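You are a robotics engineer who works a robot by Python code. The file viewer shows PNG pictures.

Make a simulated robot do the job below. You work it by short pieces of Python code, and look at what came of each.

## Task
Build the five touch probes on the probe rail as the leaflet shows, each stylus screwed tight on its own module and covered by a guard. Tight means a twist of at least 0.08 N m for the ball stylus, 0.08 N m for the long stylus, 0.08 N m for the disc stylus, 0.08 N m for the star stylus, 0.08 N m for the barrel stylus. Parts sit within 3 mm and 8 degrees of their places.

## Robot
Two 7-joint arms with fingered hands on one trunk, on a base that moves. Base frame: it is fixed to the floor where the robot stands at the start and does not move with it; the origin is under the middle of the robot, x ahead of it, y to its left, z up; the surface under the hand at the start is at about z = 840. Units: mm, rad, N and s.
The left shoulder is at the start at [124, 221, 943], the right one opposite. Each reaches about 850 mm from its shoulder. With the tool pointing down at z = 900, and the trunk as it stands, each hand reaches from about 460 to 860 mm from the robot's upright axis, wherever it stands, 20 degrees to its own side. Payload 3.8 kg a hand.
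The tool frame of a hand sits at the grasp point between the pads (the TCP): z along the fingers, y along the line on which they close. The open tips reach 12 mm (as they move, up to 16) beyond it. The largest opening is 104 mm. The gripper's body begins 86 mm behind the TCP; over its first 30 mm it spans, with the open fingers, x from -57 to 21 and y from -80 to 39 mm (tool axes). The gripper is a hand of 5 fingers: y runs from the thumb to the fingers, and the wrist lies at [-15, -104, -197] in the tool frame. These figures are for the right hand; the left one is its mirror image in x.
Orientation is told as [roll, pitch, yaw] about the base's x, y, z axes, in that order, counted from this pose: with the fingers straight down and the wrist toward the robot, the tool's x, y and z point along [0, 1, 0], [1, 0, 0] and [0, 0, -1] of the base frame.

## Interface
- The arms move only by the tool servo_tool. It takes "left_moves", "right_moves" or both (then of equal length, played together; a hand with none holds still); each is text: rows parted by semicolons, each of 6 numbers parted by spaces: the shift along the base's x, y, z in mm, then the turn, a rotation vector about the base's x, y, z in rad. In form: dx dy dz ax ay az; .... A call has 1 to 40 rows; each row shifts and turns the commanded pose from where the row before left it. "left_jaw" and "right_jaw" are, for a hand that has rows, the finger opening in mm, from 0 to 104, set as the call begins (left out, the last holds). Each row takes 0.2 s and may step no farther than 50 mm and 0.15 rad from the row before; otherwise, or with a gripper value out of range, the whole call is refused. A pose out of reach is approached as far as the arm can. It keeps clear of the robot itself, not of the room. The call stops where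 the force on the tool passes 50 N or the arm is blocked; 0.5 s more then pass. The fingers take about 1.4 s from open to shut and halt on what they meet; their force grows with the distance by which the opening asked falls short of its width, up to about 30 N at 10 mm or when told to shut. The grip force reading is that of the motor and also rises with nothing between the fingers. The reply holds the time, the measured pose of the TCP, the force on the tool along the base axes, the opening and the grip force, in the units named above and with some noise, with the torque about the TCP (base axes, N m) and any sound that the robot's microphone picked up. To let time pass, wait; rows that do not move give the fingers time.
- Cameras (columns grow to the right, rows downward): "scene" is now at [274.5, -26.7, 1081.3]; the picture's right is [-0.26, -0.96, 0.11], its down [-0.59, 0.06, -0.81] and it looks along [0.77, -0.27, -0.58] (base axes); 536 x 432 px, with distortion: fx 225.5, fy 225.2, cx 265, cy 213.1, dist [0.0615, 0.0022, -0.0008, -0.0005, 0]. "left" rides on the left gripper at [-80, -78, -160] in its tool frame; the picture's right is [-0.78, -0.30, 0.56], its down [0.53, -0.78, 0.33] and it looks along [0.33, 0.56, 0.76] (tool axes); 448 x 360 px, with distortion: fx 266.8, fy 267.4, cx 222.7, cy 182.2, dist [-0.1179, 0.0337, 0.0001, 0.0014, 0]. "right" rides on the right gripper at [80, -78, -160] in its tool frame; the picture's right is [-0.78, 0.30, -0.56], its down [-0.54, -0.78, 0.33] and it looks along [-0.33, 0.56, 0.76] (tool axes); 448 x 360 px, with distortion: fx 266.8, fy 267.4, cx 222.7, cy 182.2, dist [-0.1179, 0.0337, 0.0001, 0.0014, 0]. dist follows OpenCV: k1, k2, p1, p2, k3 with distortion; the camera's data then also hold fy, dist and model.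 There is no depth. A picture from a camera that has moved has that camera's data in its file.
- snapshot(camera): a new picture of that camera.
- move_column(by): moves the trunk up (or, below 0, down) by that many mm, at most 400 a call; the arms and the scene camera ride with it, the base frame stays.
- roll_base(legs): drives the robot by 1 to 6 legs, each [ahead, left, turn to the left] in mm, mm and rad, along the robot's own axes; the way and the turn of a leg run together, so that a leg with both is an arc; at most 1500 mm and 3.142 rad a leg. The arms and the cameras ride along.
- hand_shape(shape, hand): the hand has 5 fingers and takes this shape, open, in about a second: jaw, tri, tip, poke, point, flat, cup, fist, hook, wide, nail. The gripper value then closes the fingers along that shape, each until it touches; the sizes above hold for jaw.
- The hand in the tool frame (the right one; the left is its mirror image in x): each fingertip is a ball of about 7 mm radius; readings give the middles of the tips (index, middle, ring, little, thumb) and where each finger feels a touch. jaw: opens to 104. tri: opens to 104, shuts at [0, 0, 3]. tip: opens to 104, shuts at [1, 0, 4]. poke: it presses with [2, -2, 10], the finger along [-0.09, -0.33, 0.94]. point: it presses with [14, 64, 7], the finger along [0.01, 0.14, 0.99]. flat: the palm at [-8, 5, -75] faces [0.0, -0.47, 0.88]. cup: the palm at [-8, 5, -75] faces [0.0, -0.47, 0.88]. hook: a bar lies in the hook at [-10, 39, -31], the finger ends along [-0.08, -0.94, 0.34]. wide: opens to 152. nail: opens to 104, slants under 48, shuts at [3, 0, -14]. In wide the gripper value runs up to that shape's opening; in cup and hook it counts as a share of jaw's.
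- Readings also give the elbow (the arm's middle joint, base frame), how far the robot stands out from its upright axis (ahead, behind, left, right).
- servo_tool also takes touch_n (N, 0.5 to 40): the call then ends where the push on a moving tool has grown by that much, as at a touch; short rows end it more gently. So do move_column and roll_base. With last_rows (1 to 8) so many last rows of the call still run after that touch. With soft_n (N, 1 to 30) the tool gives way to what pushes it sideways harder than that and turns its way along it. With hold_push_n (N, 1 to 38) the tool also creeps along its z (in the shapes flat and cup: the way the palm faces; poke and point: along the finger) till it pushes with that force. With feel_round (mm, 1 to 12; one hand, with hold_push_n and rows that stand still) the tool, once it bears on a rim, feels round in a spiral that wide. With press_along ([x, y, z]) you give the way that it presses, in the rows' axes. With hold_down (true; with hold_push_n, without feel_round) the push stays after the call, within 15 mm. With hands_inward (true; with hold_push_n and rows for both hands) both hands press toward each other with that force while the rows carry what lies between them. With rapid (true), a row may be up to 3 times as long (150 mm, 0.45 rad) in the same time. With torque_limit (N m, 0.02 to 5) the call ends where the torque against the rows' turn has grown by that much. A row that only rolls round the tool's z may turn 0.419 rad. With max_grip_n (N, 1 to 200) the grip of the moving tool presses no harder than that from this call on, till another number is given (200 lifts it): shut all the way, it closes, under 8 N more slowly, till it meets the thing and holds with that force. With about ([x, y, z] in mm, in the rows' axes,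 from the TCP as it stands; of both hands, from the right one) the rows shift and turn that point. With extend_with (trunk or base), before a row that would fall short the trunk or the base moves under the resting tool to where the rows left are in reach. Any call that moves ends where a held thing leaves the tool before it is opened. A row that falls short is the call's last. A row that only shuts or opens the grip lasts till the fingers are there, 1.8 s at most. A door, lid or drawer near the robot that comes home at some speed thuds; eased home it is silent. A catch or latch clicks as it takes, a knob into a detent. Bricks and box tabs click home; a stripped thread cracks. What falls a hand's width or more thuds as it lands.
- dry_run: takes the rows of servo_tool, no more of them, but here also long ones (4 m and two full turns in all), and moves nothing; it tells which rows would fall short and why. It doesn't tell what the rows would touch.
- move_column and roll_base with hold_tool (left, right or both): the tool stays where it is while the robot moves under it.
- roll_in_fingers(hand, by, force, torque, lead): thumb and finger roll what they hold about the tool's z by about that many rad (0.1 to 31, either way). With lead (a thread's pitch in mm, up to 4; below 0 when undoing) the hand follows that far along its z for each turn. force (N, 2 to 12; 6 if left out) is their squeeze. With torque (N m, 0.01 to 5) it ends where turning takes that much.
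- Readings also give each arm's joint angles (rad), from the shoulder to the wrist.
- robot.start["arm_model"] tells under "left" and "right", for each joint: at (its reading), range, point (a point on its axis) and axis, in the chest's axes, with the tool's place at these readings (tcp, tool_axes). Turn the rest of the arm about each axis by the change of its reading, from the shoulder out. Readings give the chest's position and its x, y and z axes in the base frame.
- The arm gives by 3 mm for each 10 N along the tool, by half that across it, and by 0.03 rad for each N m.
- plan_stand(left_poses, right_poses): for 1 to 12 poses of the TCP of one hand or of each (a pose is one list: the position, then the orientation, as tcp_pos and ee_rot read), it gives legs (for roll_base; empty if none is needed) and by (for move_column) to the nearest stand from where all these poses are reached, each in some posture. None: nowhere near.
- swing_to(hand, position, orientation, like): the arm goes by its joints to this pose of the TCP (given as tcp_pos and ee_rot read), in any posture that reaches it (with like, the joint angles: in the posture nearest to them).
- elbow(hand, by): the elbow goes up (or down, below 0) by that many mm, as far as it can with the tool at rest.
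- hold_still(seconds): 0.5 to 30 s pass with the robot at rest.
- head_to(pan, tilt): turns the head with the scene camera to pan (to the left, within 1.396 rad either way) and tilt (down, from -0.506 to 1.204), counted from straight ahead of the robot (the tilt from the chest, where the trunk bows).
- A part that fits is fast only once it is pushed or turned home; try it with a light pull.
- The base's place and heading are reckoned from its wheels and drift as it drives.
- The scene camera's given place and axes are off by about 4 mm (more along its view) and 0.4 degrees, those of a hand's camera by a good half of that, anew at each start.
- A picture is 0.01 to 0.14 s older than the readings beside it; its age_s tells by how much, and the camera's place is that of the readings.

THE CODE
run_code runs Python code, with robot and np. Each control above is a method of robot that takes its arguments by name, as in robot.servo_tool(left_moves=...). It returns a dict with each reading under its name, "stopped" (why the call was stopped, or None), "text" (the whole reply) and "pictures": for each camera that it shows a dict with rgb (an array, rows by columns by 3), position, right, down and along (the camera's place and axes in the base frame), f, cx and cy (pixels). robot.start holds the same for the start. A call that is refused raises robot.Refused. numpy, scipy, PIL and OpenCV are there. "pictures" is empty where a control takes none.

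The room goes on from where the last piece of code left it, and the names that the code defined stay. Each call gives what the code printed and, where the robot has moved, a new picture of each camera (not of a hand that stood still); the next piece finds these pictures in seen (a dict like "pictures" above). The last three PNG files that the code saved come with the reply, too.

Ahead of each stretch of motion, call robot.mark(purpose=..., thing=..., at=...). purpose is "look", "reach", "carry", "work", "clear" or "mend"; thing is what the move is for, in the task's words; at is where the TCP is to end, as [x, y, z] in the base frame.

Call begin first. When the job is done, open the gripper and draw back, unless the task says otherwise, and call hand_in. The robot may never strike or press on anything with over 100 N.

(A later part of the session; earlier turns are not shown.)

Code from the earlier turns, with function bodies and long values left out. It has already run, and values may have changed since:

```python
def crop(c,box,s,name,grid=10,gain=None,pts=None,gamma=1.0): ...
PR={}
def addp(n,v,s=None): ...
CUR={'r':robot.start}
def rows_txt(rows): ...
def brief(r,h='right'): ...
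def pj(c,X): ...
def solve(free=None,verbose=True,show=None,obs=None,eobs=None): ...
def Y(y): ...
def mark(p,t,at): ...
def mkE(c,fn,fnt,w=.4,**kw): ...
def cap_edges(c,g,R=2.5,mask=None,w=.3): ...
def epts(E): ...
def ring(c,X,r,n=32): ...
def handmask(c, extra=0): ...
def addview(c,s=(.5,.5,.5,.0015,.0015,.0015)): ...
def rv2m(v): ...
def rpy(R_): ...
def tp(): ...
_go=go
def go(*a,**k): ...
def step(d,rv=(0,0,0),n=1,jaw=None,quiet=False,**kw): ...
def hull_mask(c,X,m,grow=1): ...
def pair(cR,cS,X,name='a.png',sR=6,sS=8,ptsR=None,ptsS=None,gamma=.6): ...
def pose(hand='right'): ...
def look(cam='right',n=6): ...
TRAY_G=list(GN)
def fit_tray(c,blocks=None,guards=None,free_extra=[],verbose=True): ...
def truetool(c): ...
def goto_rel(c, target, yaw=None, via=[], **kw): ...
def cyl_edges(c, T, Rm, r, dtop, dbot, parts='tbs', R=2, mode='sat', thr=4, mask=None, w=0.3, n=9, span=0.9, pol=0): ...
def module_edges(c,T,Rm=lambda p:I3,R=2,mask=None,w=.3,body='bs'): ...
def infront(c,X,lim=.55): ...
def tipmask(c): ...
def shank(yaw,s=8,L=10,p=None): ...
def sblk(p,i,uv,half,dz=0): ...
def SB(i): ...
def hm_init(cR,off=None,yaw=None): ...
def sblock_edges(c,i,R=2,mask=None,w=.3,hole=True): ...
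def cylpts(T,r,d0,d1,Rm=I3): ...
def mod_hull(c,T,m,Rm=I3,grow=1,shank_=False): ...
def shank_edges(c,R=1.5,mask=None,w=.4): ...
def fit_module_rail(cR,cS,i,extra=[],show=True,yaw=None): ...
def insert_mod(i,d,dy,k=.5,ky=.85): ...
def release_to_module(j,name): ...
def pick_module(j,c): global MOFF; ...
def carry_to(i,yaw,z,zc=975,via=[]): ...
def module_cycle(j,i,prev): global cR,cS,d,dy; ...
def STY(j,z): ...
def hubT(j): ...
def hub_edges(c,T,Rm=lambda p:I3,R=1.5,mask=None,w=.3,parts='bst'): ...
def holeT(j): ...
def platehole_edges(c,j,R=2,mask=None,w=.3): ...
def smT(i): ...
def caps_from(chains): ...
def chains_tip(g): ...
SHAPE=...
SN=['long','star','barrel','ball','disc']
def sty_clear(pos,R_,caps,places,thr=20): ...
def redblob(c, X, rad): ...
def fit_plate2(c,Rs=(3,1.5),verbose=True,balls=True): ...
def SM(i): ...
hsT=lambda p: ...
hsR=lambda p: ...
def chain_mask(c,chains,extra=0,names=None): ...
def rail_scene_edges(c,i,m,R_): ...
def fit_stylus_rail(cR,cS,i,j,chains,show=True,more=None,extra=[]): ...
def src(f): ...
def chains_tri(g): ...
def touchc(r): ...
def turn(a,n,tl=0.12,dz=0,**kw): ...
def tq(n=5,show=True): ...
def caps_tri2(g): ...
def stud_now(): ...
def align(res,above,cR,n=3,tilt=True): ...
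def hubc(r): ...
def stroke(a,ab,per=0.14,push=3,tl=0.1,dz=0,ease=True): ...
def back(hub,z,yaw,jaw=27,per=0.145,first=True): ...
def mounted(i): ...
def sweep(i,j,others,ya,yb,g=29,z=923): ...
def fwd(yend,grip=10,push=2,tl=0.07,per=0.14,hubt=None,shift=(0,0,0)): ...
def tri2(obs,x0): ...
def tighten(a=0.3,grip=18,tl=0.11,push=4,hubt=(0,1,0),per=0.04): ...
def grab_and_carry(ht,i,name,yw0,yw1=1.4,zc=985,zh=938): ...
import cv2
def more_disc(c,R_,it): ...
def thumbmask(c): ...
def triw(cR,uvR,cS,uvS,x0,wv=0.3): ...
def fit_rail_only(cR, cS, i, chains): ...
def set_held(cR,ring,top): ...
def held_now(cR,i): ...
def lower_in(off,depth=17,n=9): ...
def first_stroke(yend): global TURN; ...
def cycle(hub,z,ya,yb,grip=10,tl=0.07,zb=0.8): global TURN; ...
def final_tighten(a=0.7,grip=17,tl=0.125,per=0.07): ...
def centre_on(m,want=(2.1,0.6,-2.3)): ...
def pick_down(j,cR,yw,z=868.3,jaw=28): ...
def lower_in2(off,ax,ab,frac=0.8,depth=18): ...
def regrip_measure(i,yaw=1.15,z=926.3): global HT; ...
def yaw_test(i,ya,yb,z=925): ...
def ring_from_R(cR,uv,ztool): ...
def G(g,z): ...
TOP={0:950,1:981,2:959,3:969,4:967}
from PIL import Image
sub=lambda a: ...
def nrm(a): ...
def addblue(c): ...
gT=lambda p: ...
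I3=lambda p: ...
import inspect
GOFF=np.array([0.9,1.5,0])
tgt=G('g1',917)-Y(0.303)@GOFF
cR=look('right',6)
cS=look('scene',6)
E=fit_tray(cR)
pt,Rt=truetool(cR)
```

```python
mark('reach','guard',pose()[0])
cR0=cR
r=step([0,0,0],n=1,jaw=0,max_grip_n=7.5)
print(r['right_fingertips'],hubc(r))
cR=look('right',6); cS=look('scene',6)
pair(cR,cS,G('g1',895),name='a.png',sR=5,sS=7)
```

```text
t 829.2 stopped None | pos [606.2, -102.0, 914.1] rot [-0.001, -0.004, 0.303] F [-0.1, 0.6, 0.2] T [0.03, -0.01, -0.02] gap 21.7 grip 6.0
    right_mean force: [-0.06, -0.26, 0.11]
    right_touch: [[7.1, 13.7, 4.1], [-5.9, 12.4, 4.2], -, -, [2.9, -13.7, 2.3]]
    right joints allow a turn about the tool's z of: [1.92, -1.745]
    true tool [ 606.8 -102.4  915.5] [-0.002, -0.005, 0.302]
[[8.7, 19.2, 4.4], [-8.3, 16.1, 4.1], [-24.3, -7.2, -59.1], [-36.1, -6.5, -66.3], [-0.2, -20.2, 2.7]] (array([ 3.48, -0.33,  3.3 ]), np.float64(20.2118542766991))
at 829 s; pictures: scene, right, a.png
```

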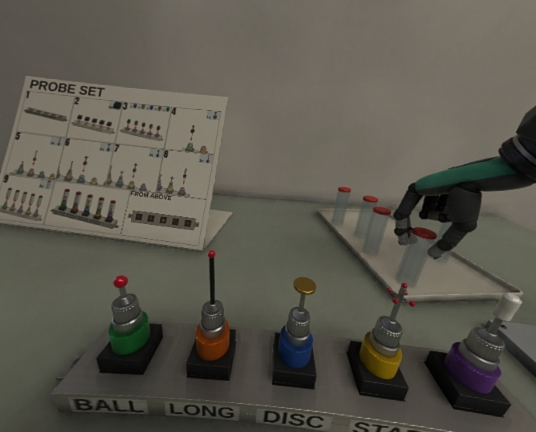

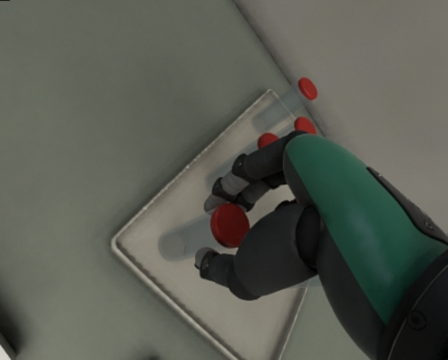

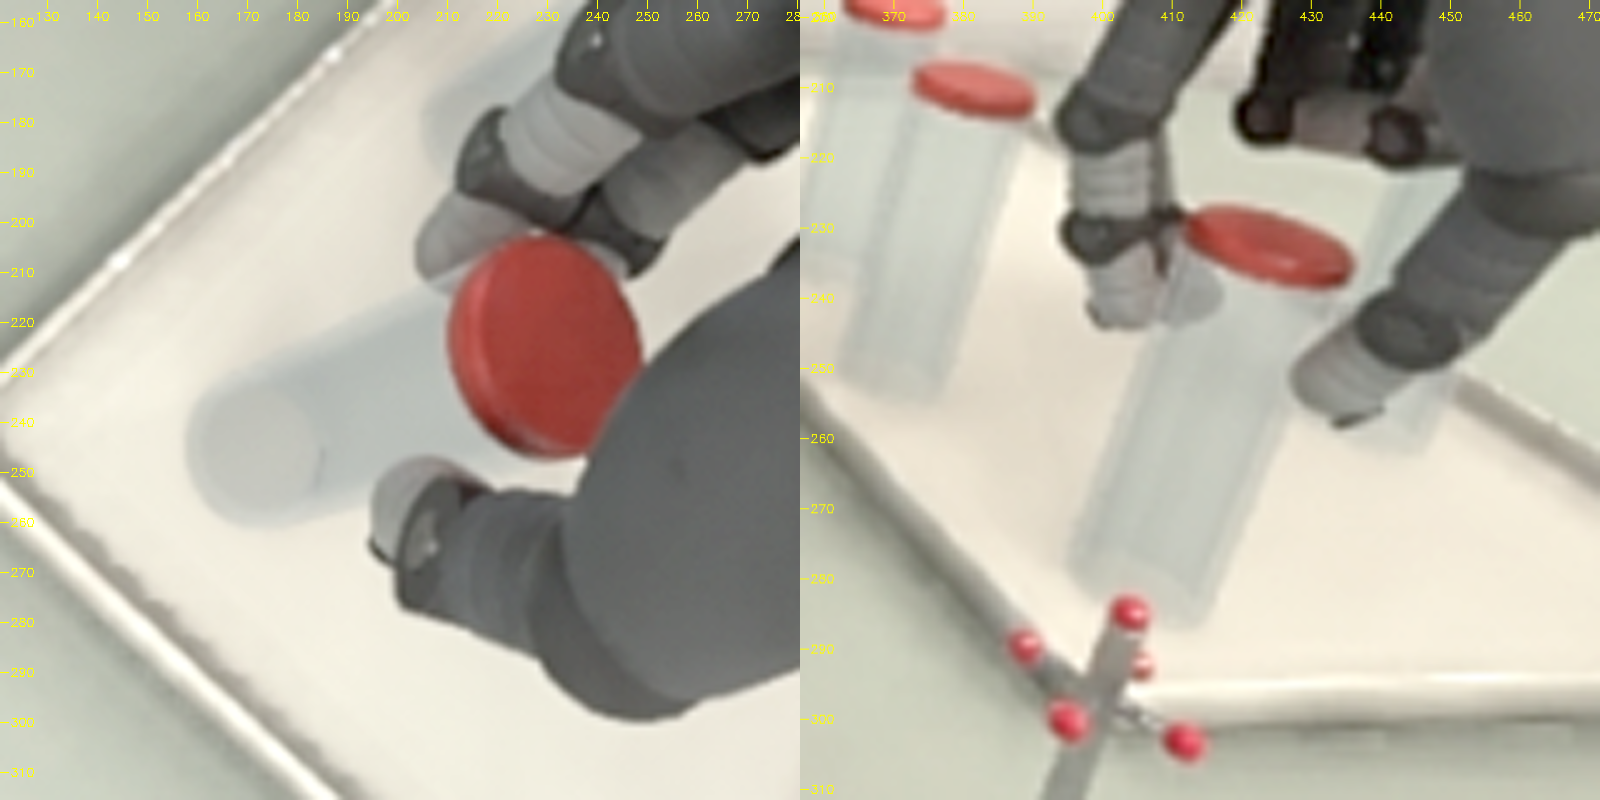

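```python
hgT=lambda p:p['hg'][:3]; hgR=lambda p:rv2m(np.r_[p['hg'][3:5],0])
hgB=lambda p:hgT(p)-hgR(p)[:,2]*p['tube'][1]
def guard_edges(c,R,T=hgT,Rm=hgR,mask=None,mode='gray',thr=3,parts='bs',wt=.2,capmask=None):
    z0=lambda p:0*p['gc'][0]
    E=cyl_edges(c,T,Rm,lambda p:p['gc'][0],z0,lambda p:p['gc'][1],'tb',R=R,mode='red',thr=8,mask=capmask,w=.25,n=11,span=.95)
    if mode=='blue': addblue(c)
    if parts: E+=cyl_edges(c,T,Rm,lambda p:p['tube'][0],lambda p:p['tube'][1]*.3,lambda p:p['tube'][1],parts,R=R,mode=mode,thr=thr,mask=mask,w=wt,n=11,span=.95)
    return E
addview(cR,(1.,1.,1.,.002,.002,.002)); addview(cS,(.7,.7,.7,.002,.002,.002))
addp('hg',np.r_[G('g1',935.9),0,0],[3,3,2,.06,.06])
TRAY_G=[g for g in TRAY_G if g!='g1']
for R_ in (3,2,1.5):
    E=[]
    for c in (cR,cS):
        m=chain_mask(c,chains_tri(24),0,('thumb',))
        E+=guard_edges(c,R_,mask=m,mode='blue',capmask=thumbmask(c))
        for g in TRAY_G:
            if c is cS and g in('g2','g3','g4'): E+=cap_edges(c,g,R_,w=.15)
    solve(free=[cR['vp'],cS['vp'],'hg'],obs=[],eobs=E,verbose=R_==1.5)
pt,Rt=truetool(cR); print('top in tool',(hgT(PR)-pt)@Rt,'bottom in tool',(hgB(PR)-pt)@Rt)
pair(cR,cS,G('g1',895),name='a.png',sR=7,sS=9,ptsR=epts([e for e in E if e[1] is cR]),ptsS=epts([e for e in E if e[1] is cS]))
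```

```text
v143 [-0.149, -0.2209, -0.0171, -0.0001, 0.0001, -0.0001] +- [0.796, 0.825, 0.862, 0.002, 0.002, 0.002]
v144 [0.0674, 0.0651, -0.0395, 0.0002, 0.0001, 0.0003] +- [0.65, 0.641, 0.602, 0.002, 0.002, 0.002]
hg [606.5372, -100.8367, 935.9014, 0.0158, 0.0043] +- [1.095, 0.978, 0.812, 0.007, 0.008]
rms/max 
edges r0.20 r0.16 r0.51 r0.38 s0.41 s0.23 s0.78 s0.55 s0.28 s0.40 s0.24
top in tool [  1.77   0.55 -20.46] bottom in tool [ 3.4   0.22 68.19]
at 829 s; pictures: a.png
```

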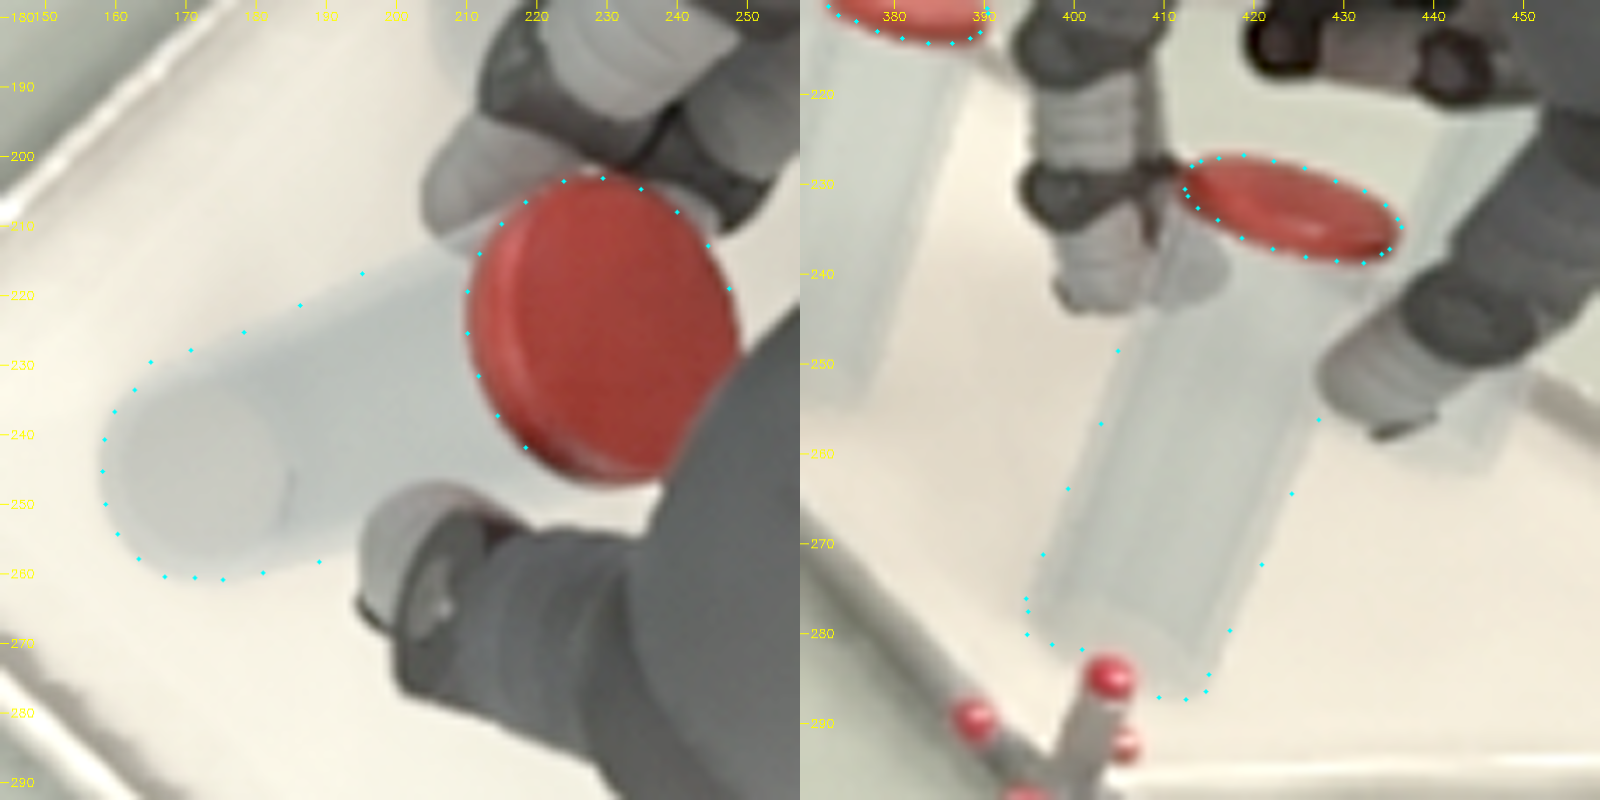

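```python
def intool(c):
    pt,Rt=truetool(c); return (hgT(PR)-pt)@Rt,(hgB(PR)-pt)@Rt
def Rup(yaw,top,bot):
    a=(bot-top)/np.linalg.norm(bot-top); R0=Y(yaw); w=R0@a; ax=np.cross(w,[0,0,-1.]); return rv2m(ax)@R0
HT,HB=intool(cR)
Rn=Rup(0.9,HT,HB); i=0
tgt=np.r_[SM(i)[:2],TOP[i]+11]-Rn@HB-np.array([1.0,0.3,-0.5])
print(tgt,rpy(Rn))
mark('carry','guard',np.r_[tgt[:2],970])
p_,R_=pose()
r=go([(p_+[0,0,55],R_),((596,80,1020),Y(0.65)),((565,235,tgt[2]+2),Rn),(tgt,Rn)],step=40,rad=45)
print(r['right_fingertips'],hubc(r))
cR=look('right',6); cS=look('scene',6)
pair(cR,cS,np.r_[SM(i)[:2],965],name='a.png',sR=4,sS=4)
```

```text
[ 503.69  264.96 1029.74] [-0.02 -0.    0.9 ]
t 832.2 stopped None | pos [504.8, 264.1, 1028.7] rot [-0.019, 0.002, 0.893] F [-0.1, -0.2, -1.0] T [0.01, 0.01, 0.01] gap 21.7 grip 7.6
    right_touch: [[8.0, 14.2, 3.6], [-3.8, 12.7, 4.0], -, -, [2.2, -14.5, 2.9]]
    right joints allow a turn about the tool's z of: [1.396, -1.745]
    elbow [441.7, -94.0, 1036.4] q [2.384, 0.314, -1.012, 1.703, 1.646, -1.639, 0.602]
    true tool [ 504.8  263.8 1029. ] [-0.019, 0.002, 0.892]
[[9.0, 18.3, 4.4], [-8.3, 16.1, 4.1], [-25.2, -3.5, -64.7], [-37.2, -6.1, -69.6], [0.1, -18.7, 3.1]] (array([2.5 , 0.29, 3.3 ]), np.float64(19.144140452278773))
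at 832 s; pictures: scene, right, a.png
```

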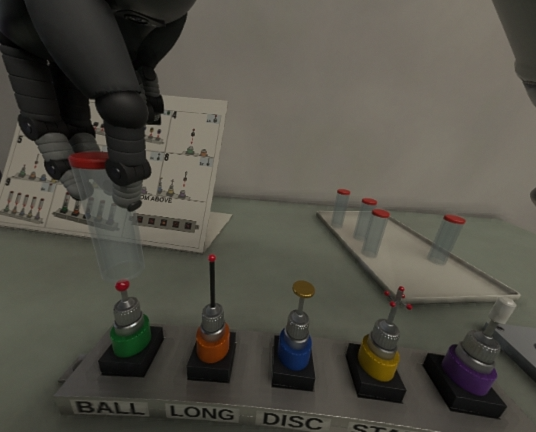

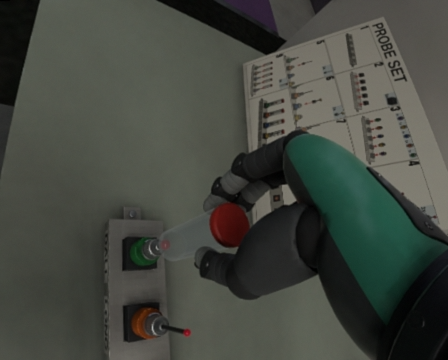

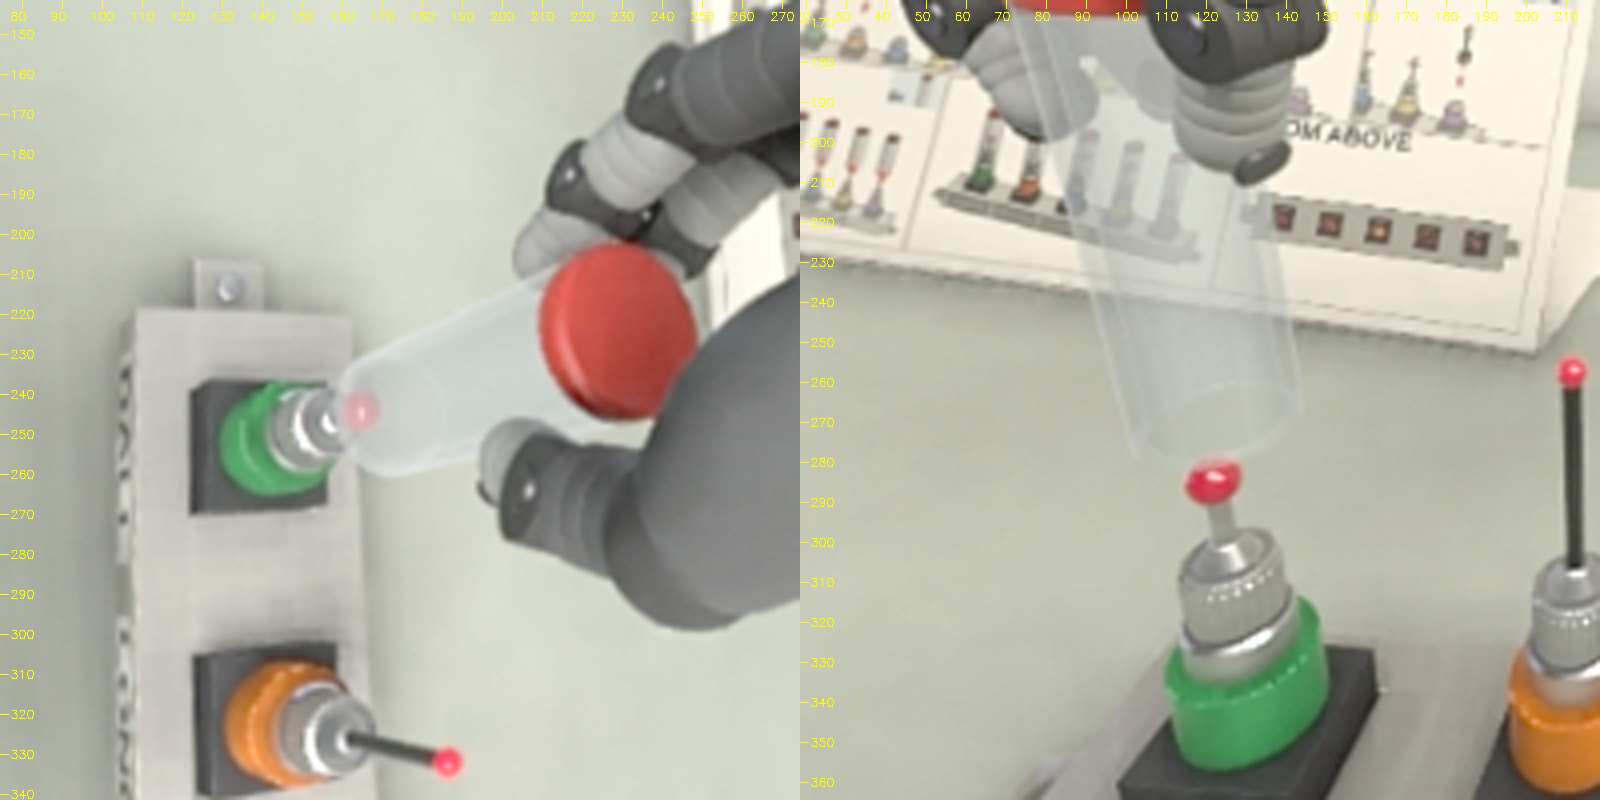

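```python
PLACED=[]
STJ={0:3,1:0,2:4,3:1,4:2}
def rail_edges2(c,i,m,R_):
    E=[]; ms=m.copy()
    for k in range(5):
        if not infront(c,SB(k)): continue
        ms=hull_mask(c,cylpts(SM(k)+[0,0,14.7],8.5,0,14.7),ms,1)
        ms=hull_mask(c,cylpts(SM(k),10.7,0,7.4),ms,1)
        if k in PLACED: ms=hull_mask(c,cylpts(SM(k)+[0,0,82],14.6,0,89.4),ms,1)
    mb=ms.copy()
    for k in range(5):
        if infront(c,SB(k)): mb=mod_hull(c,SM(k),mb)
    md=lambda k:(lambda p:p['md'][k]); hb=lambda p:p['md'][3]-p['md'][1]
    for k in range(5):
        if infront(c,SB(k)) and abs(k-i)<=2:
            E+=sblock_edges(c,k,R=min(R_,2),mask=mb,w=.2 if k==i else .12,hole=False)
            E+=cyl_edges(c,smT(k),lambda p:I3,md(0),hb,md(3),'bs',R=min(R_,2),mask=ms,w=.3 if k==i else .15,thr=5)
    return E
def fit_guard_rail(cR,cS,i,modeR='gray',modeS='blue',free_tube=False,show=True,HTB=None,sR=7,sS=6):
    addview(cR,(1.5,1.5,1.5,.002,.002,.002)); addview(cS,(.7,.7,.7,.002,.002,.002))
    ht,hb=HTB or (HT,HB)
    p_,R_=cR['tool']; a=R_@(ht-hb)/np.linalg.norm(ht-hb)
    addp('hg',np.r_[p_+R_@ht+[1.2,0.3,-0.5],-a[1],a[0]],[3,3,2,.06,.06])
    for it,R_ in enumerate((3,2,1.5)):
        E=[];Eg=[]
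        for c in (cR,cS):
            hm_=chain_mask(c,chains_tri(24),1); m=hull_mask(c,cylpts(hgT(PR),14.6,0,88.7,hgR(PR)),hm_,1)
            E+=rail_edges2(c,i,m,R_)
            mt=chain_mask(c,chains_tri(24),0,('thumb',) if c is cR else None)
            mc=thumbmask(c) if c is cR else chain_mask(c,chains_tri(24),0,('thumb',))
            Eg+=guard_edges(c,R_,mask=mt,mode=modeR if c is cR else modeS,capmask=mc)
        solve(free=[cR['vp'],cS['vp'],'hg','sm%d'%i]+(['tube'] if free_tube else []),obs=[],eobs=E+Eg,verbose=R_==1.5,show=[cR['vp'],'hg','sm%d'%i,'tube'])
    B=hgB(PR)
    def pts(c): return epts([e for e in E+Eg if e[1] is c])
    if show: pair(cR,cS,(B+SM(i))/2+[0,0,10],sR=sR,sS=sS,ptsR=pts(cR),ptsS=pts(cS))
    pt,Rt=truetool(cR); print('bottom',B,'module',SM(i),'to go',SM(i)-B,'tilt',PR['hg'][3:].round(3).tolist(),'in tool',intool(cR),'vision-pose',pt-cR['tool'][0]); return SM(i)-B
d=fit_guard_rail(cR,cS,0)
```

```text
Traceback (most recent call last):
  File "code201", line 38, in <module>
    d=fit_guard_rail(cR,cS,0)
  File "code201", line 29, in fit_guard_rail
    E+=rail_edges2(c,i,m,R_)
       ~~~~~~~~~~~^^^^^^^^^^
  File "code201", line 18, in rail_edges2
    E+=cyl_edges(c,smT(k),lambda p:I3,md(0),hb,md(3),'bs',R=min(R_,2),mask=ms,w=.3 if k==i else .15,thr=5)
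       ~~~~~~~~~^^^^^^^^^^^^^^^^^^^^^^^^^^^^^^^^^^^^^^^^^^^^^^^^^^^^^^^^^^^^^^^^^^^^^^^^^^^^^^^^^^^^^^^^^^
  File "code63", line 5, in cyl_edges
    L=(cc(c)['position']-T(PR))@Rm(PR); a=np.arctan2(L[1],L[0]); D=np.hypot(L[0],L[1]); ta=np.arccos(min(.99,r(PR)/max(D,1e-6)))
      ~~~~~~~~~~~~~~~~~~~~~~~~~^~~~~~~
ValueError: matmul: Input operand 1 does not have enough dimensions (has 0, gufunc core with signature (n?,k),(k,m?)->(n?,m?) requires 1)
at 832 s; pictures: none, as the robot has not moved
```

```python
print(type(I3),I3)
I3=np.eye(3)
d=fit_guard_rail(cR,cS,0)
```

```text
<class 'function'> <function <lambda> at 0x7fbc48b8c540>
v145 [1.5588, -0.5748, -0.897, 0.0001, -0.0013, -0.0] +- [0.715, 0.572, 1.043, 0.002, 0.002, 0.002]
hg [504.6529, 265.5708, 1048.893, -0.0059, -0.0052] +- [0.735, 0.472, 0.546, 0.006, 0.007]
sm0 [-0.2192, 0.2977, 1.2178] +- [0.297, 0.259, 0.359]
rms/max 
edges r0.75 r0.29 r0.16 r0.48 r0.80 r0.17 r0.38 r0.56 s0.79 s0.26 s0.15 s0.51 s1.04 s0.32 s0.49 s0.52 s0.96 s0.55 s0.28 s0.65 r0.49 r0.25 r0.44 r0.36 s0.79 s1.48 s0.77 s0.69
bottom [505.12 265.05 960.23] module [503.3  267.46 910.1 ] to go [ -1.82   2.41 -50.14] tilt [-0.006, -0.005] in tool (array([  2.5 ,   0.61, -20.68]), array([ 3.59,  0.59, 67.98])) vision-pose [ 1.76 -0.56 -0.75]
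at 832 s; pictures: a.png
```

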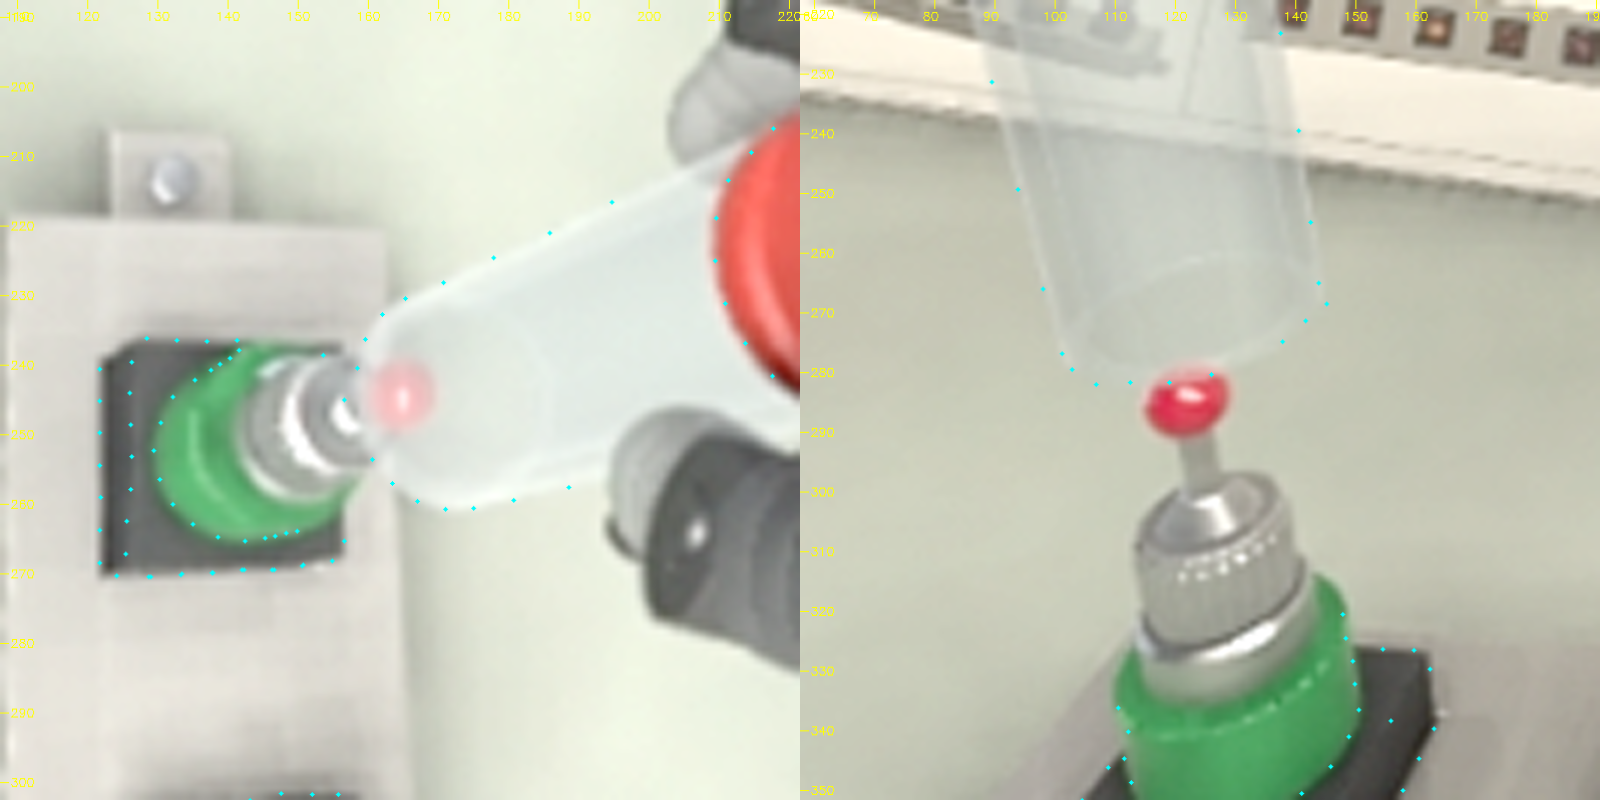

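```python
def enh(c,X,h,s,name=None,pts=None):
    u,v=pj(c,X)[0]; x0,y0=int(u-h),int(v-h); im=c['rgb'][max(y0,0):y0+2*h,max(x0,0):x0+2*h].astype(float)
    lo,hi=np.percentile(im,[20,92],axis=(0,1)); im=np.clip((im-lo)/(hi-lo),0,1)*255
    im=cv2.resize(im.astype(np.uint8),None,fx=s,fy=s,interpolation=cv2.INTER_CUBIC)
    if pts is not None:
        for P in pts:
            for q in P: cv2.circle(im,(int((q[0]-max(x0,0)+.5)*s),int((q[1]-max(y0,0)+.5)*s)),1,(255,0,0),-1)
    return cv2.resize(im,(800,800))
cS2=look('scene',16); cS2['vp']=cS['vp']; cR2=look('right',16); cR2['vp']=cR['vp']
B=hgB(PR)
Image.fromarray(np.hstack([enh(c,B,h,14,pts=[ring(c,B,14.6,24),ring(c,B,12.3,24)]) for c,h in((cR2,22),(cS2,30))])).save('a.png')
```

```text
at 832 s; pictures: a.png
```

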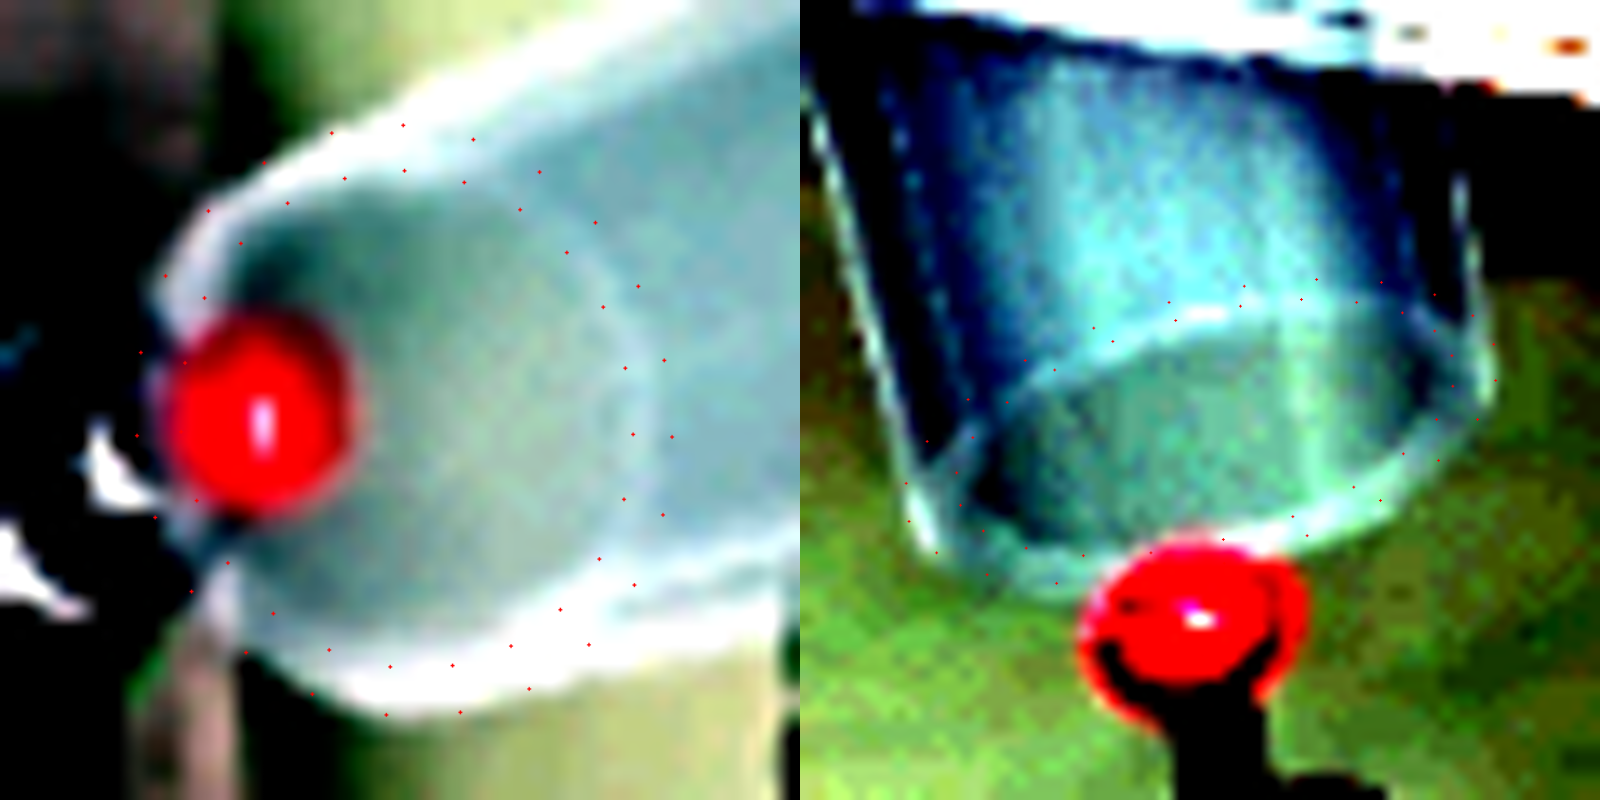

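```python
HT,HB=intool(cR)
p_,R_=pose()
mark('carry','guard',p_+d+[0,0,-8])
r=robot.servo_tool(right_moves=rows_txt([np.r_[d[0],d[1],-6,0,0,0]]+[np.r_[0,0,-9.75,0,0,0]]*4),touch_n=2.5); brief(r); tp()
cR=look('right',8); cS=look('scene',8)
d=fit_guard_rail(cR,cS,0,sR=8,sS=8)
```

```text
t 834.5 stopped None | pos [503.0, 267.3, 985.2] rot [-0.017, 0.001, 0.897] F [0.4, 0.5, -0.4] T [0.01, 0.01, 0.02] gap 21.5 grip 7.7
    right_touch: [[7.2, 14.5, 3.7], [-5.9, 13.1, 3.8], -, -, [3.2, -14.0, 3.0]]
    right joints allow a turn about the tool's z of: [1.745, -1.92]
    true tool [503.2 266.6 985.2] [-0.018, 0.002, 0.896]
v147 [1.0343, -0.8254, -1.2665, -0.0001, -0.0004, -0.0003] +- [0.633, 0.541, 0.943, 0.002, 0.002, 0.002]
hg [501.8271, 269.1761, 1004.5013, -0.0405, -0.0221] +- [0.669, 0.43, 0.588, 0.006, 0.007]
sm0 [-0.1383, 0.3032, 1.1893] +- [0.287, 0.256, 0.356]
rms/max 
edges r0.82 r0.35 r0.25 r0.41 r0.74 r0.24 r0.54 r0.68 s0.74 s0.20 s0.23 s0.33 s0.95 s0.22 s0.51 s0.66 s0.84 s0.63 s0.39 s0.66 r0.32 r0.19 r0.29 r0.30 s0.59 s0.81 s1.03 s0.76
bottom [503.78 265.59 915.93] module [503.38 267.47 910.07] to go [-0.4   1.88 -5.86] tilt [-0.04, -0.022] in tool (array([  3.67,   1.12, -20.6 ]), array([ 1.55, -0.33, 68.03])) vision-pose [ 1.11 -0.87 -1.22]
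at 835 s; pictures: scene, right, a.png
```

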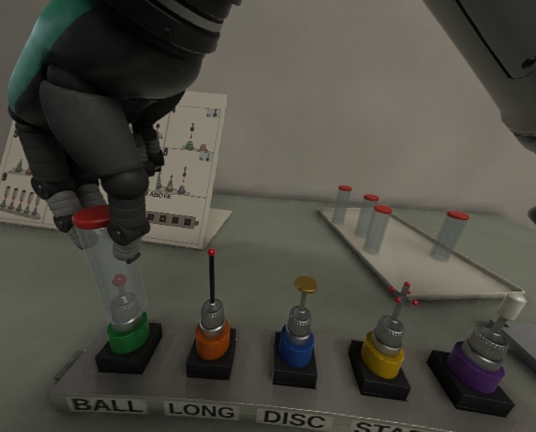

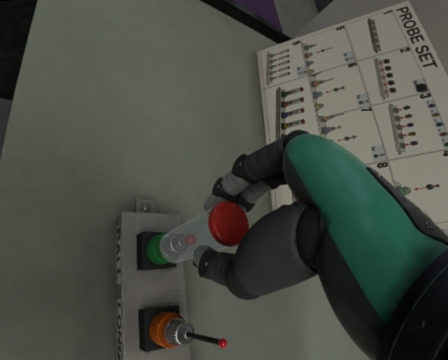

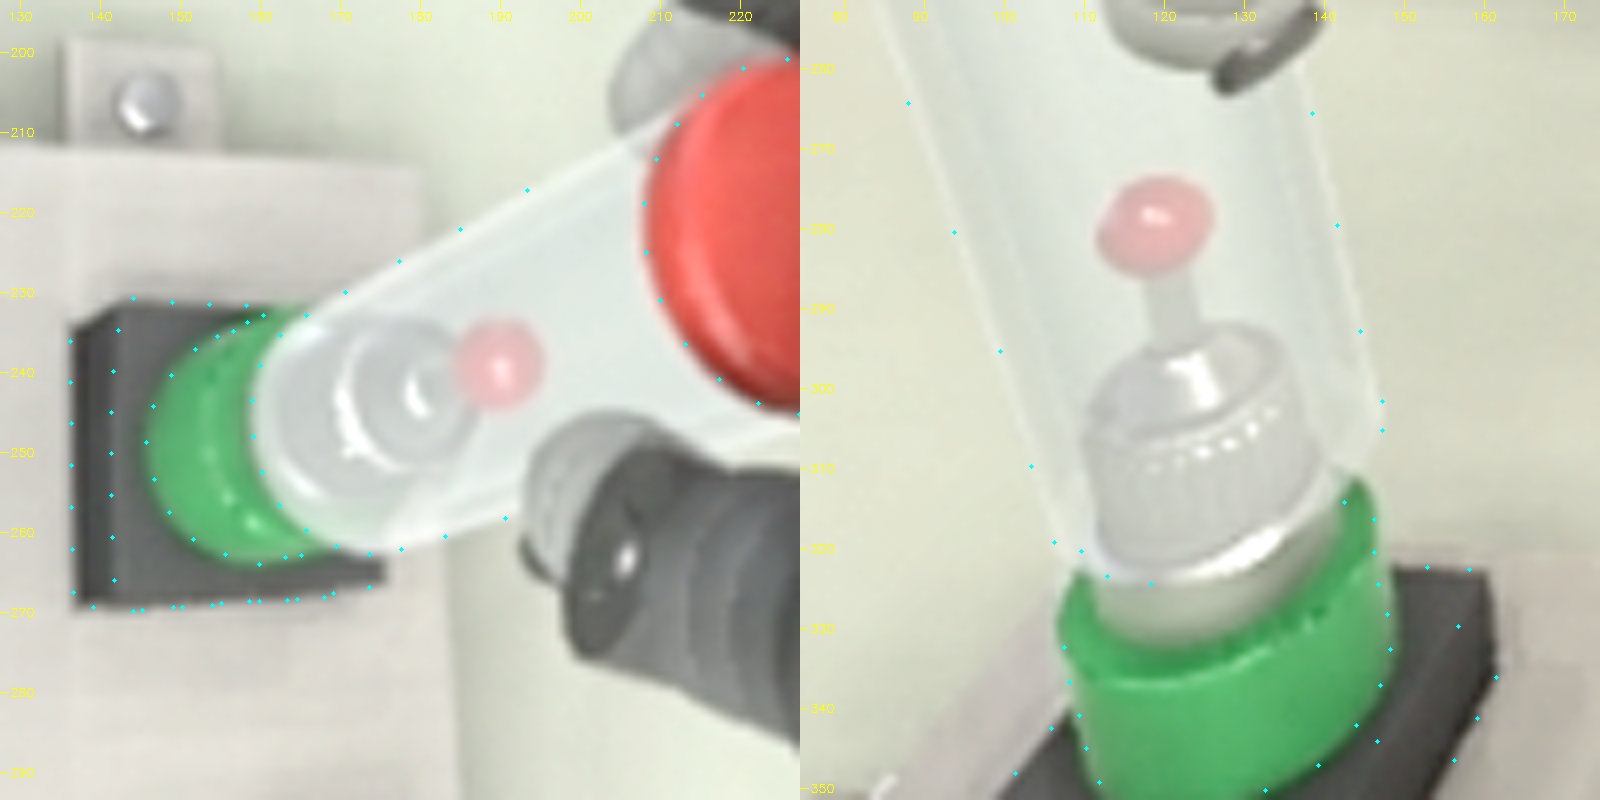

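```python
print(CUR['r']['right_fingertips'],hubc(CUR['r']))
HT,HB=intool(cR)
def gstep(dxy,dz,rv,n=1,**kw):
    p_,R_=pose(); B=R_@HB; Rv=rv2m(np.r_[rv,0]); sh=B-Rv@B+np.r_[dxy,dz]
    return step(sh,np.r_[rv,0],n=n,**kw)
r=gstep(d[:2],-3,-PR['hg'][3:5],n=2,touch_n=2.5)
print(r['right_fingertips'],hubc(r))
cR=look('right',8); cS=look('scene',8)
d=fit_guard_rail(cR,cS,0,sR=10,sS=10)
```

```text
[[8.4, 19.5, 3.8], [-8.3, 16.1, 4.1], [-25.2, -3.5, -64.7], [-37.2, -6.1, -69.6], [1.8, -19.0, 2.5]] (array([3.57, 0.51, 3.3 ]), np.float64(19.592430218174858))
t 835.4 stopped None | pos [502.3, 266.3, 981.7] rot [0.03, -0.017, 0.894] F [0.4, -0.6, -0.8] T [-0.01, 0.02, 0.0] gap 22.0 grip 7.1
    right_touch: [[6.9, 13.6, 4.2], [-6.4, 13.3, 2.4], -, -, [1.0, -14.2, 3.3]]
    right joints allow a turn about the tool's z of: [1.745, -1.92]
    true tool [502.7 265.8 981.9] [0.03, -0.018, 0.893]
[[7.8, 18.3, 4.0], [-8.3, 16.1, 4.1], [-25.2, -3.5, -64.7], [-37.2, -6.1, -69.6], [0.4, -18.8, 2.7]] (array([2.08, 0.15, 3.3 ]), np.float64(19.027289879534873))
v149 [1.4001, -0.6309, -0.8167, -0.0001, -0.0008, -0.0001] +- [0.638, 0.535, 0.978, 0.002, 0.002, 0.002]
hg [502.8017, 267.0864, 1001.9045, -0.0005, 0.0084] +- [0.688, 0.45, 0.614, 0.006, 0.007]
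sm0 [-0.1466, 0.2596, 1.1833] +- [0.288, 0.258, 0.357]
rms/max 
edges r0.90 r0.29 r0.23 r0.38 r0.86 r0.42 r0.40 r0.55 s0.92 s0.28 s0.20 s0.36 s1.01 s0.24 s0.47 s0.49 s0.73 s0.54 s0.41 s0.64 r0.45 r0.25 r0.33 r0.23 s0.66 s0.82 s0.73 s0.81
bottom [502.05 267.04 913.25] module [503.37 267.42 910.06] to go [ 1.32  0.38 -3.18] tilt [-0.0, 0.008] in tool (array([  2.92,   0.98, -20.62]), array([ 0.9 , -1.12, 68.  ])) vision-pose [ 1.53 -0.66 -0.73]
at 835 s; pictures: scene, right, a.png
```

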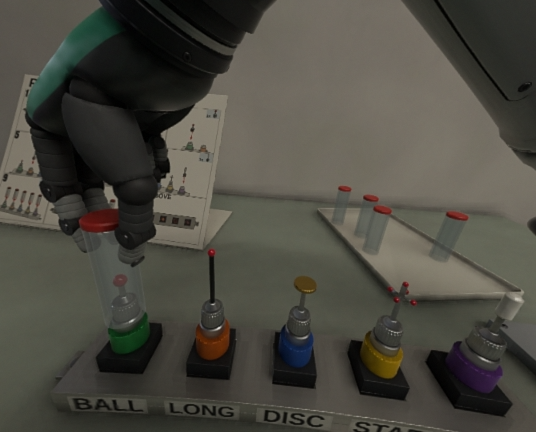

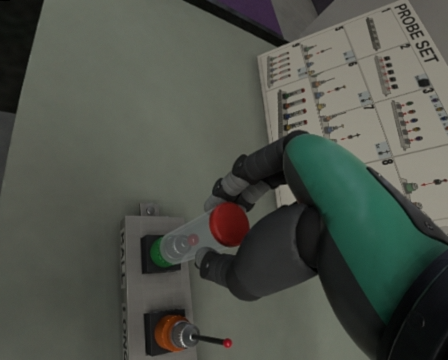

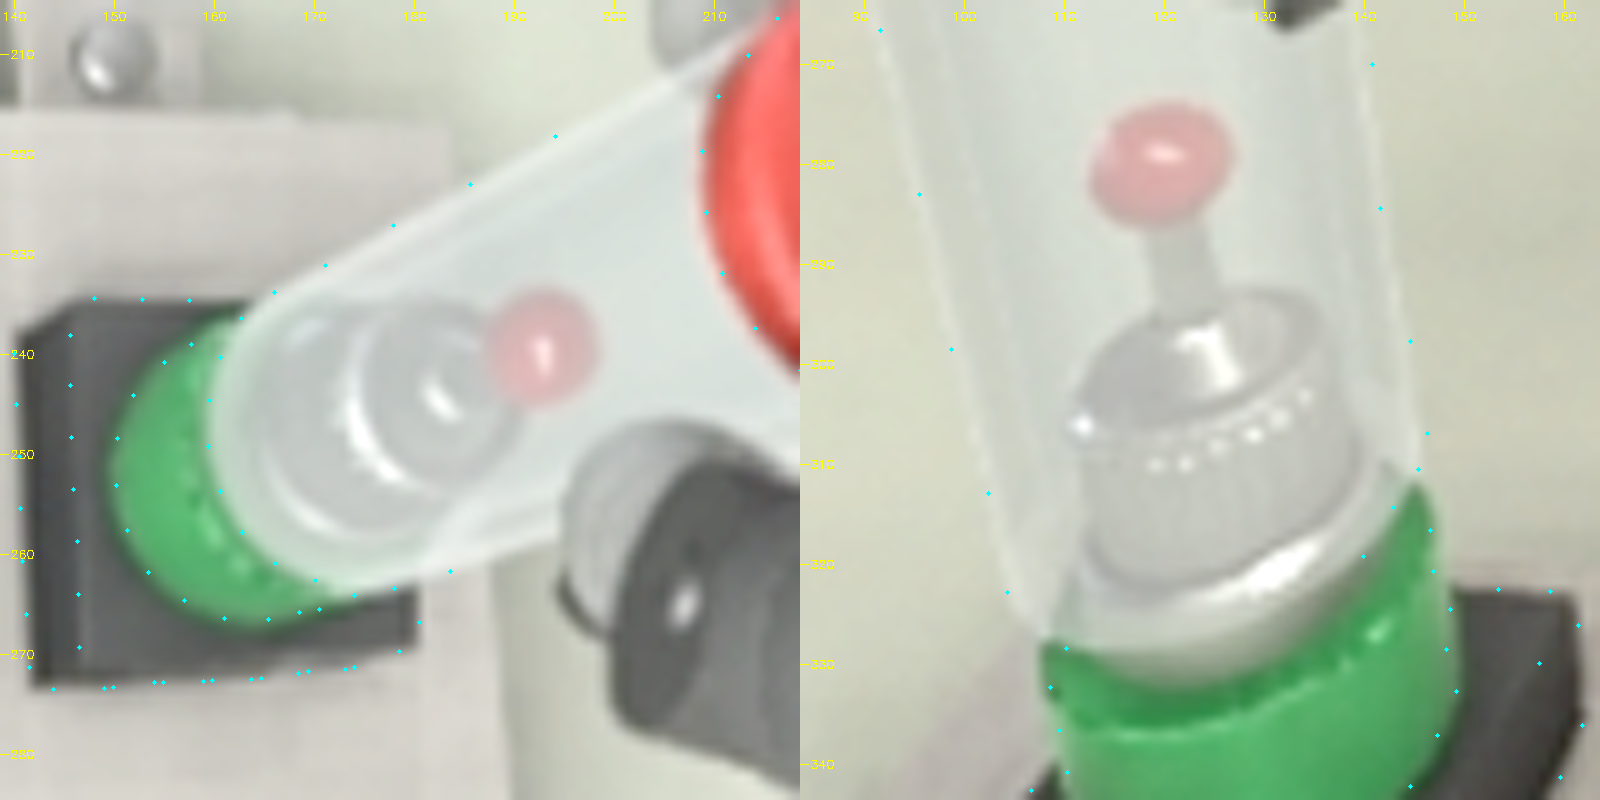

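```python
HT,HB=intool(cR)
r=robot.servo_tool(right_moves=rows_txt([np.r_[d[0]*.9,d[1],-1,0,0,0]]+[np.r_[0,0,-2,0,0,0]]*6),touch_n=3); brief(r); tp()
print(r['right_fingertips'],hubc(r))
cR=look('right',8); cS=look('scene',8)
d=fit_guard_rail(cR,cS,0,sR=10,sS=10)
```

```text
t 837.6 stopped stopped in row 7 (right hand): the force on the tool changed by as much as was asked; the commanded pose now lies on the row's line, as far along as the tool got | pos [504.3, 267.2, 970.5] rot [0.03, -0.017, 0.894] F [0.4, 0.1, 1.2] T [0.04, -0.04, 0.02] gap 22.4 grip 7.2
    right_touch: [[6.4, 14.2, 4.1], [-6.3, 12.8, 2.9], -, -, [2.2, -14.2, 2.5]]
    right joints allow a turn about the tool's z of: [1.92, -2.094]
    stopped in row 7 (right hand): the force on the tool changed by as much as was asked; the commanded pose now lies on the row's line, as far along as the tool got
    true tool [503.7 266.6 970.9] [0.03, -0.017, 0.894]
[[7.8, 18.3, 4.0], [-9.0, 16.7, 3.7], [-25.2, -3.5, -64.7], [-37.2, -6.1, -69.6], [0.4, -18.8, 2.7]] (array([1.03, 0.36, 3.3 ]), np.float64(19.172332405750584))
v151 [1.4971, -0.4623, -1.0802, -0.0001, -0.0008, -0.0002] +- [0.634, 0.525, 1.009, 0.002, 0.002, 0.002]
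hg [503.6507, 268.3256, 991.0379, -0.0077, 0.0031] +- [0.72, 0.477, 0.66, 0.006, 0.007]
sm0 [-0.1411, 0.2408, 1.2055] +- [0.288, 0.27, 0.357]
rms/max 
edges r0.99 r0.27 r0.21 r0.85 r0.29 r0.44 r0.72 s0.83 s0.21 s0.11 s0.34 s1.06 s0.24 s0.47 s0.57 s0.76 s0.52 s0.27 s0.55 r0.49 r0.32 r0.34 r0.32 s0.71 s0.84 s0.72 s0.67
bottom [503.37 267.64 902.38] module [503.38 267.41 910.09] to go [ 0.   -0.23  7.71] tilt [-0.008, 0.003] in tool (array([  3.29,   1.01, -20.98]), array([ 0.52, -1.24, 67.61])) vision-pose [ 1.64 -0.5  -0.99]
at 838 s; pictures: scene, right, a.png
```

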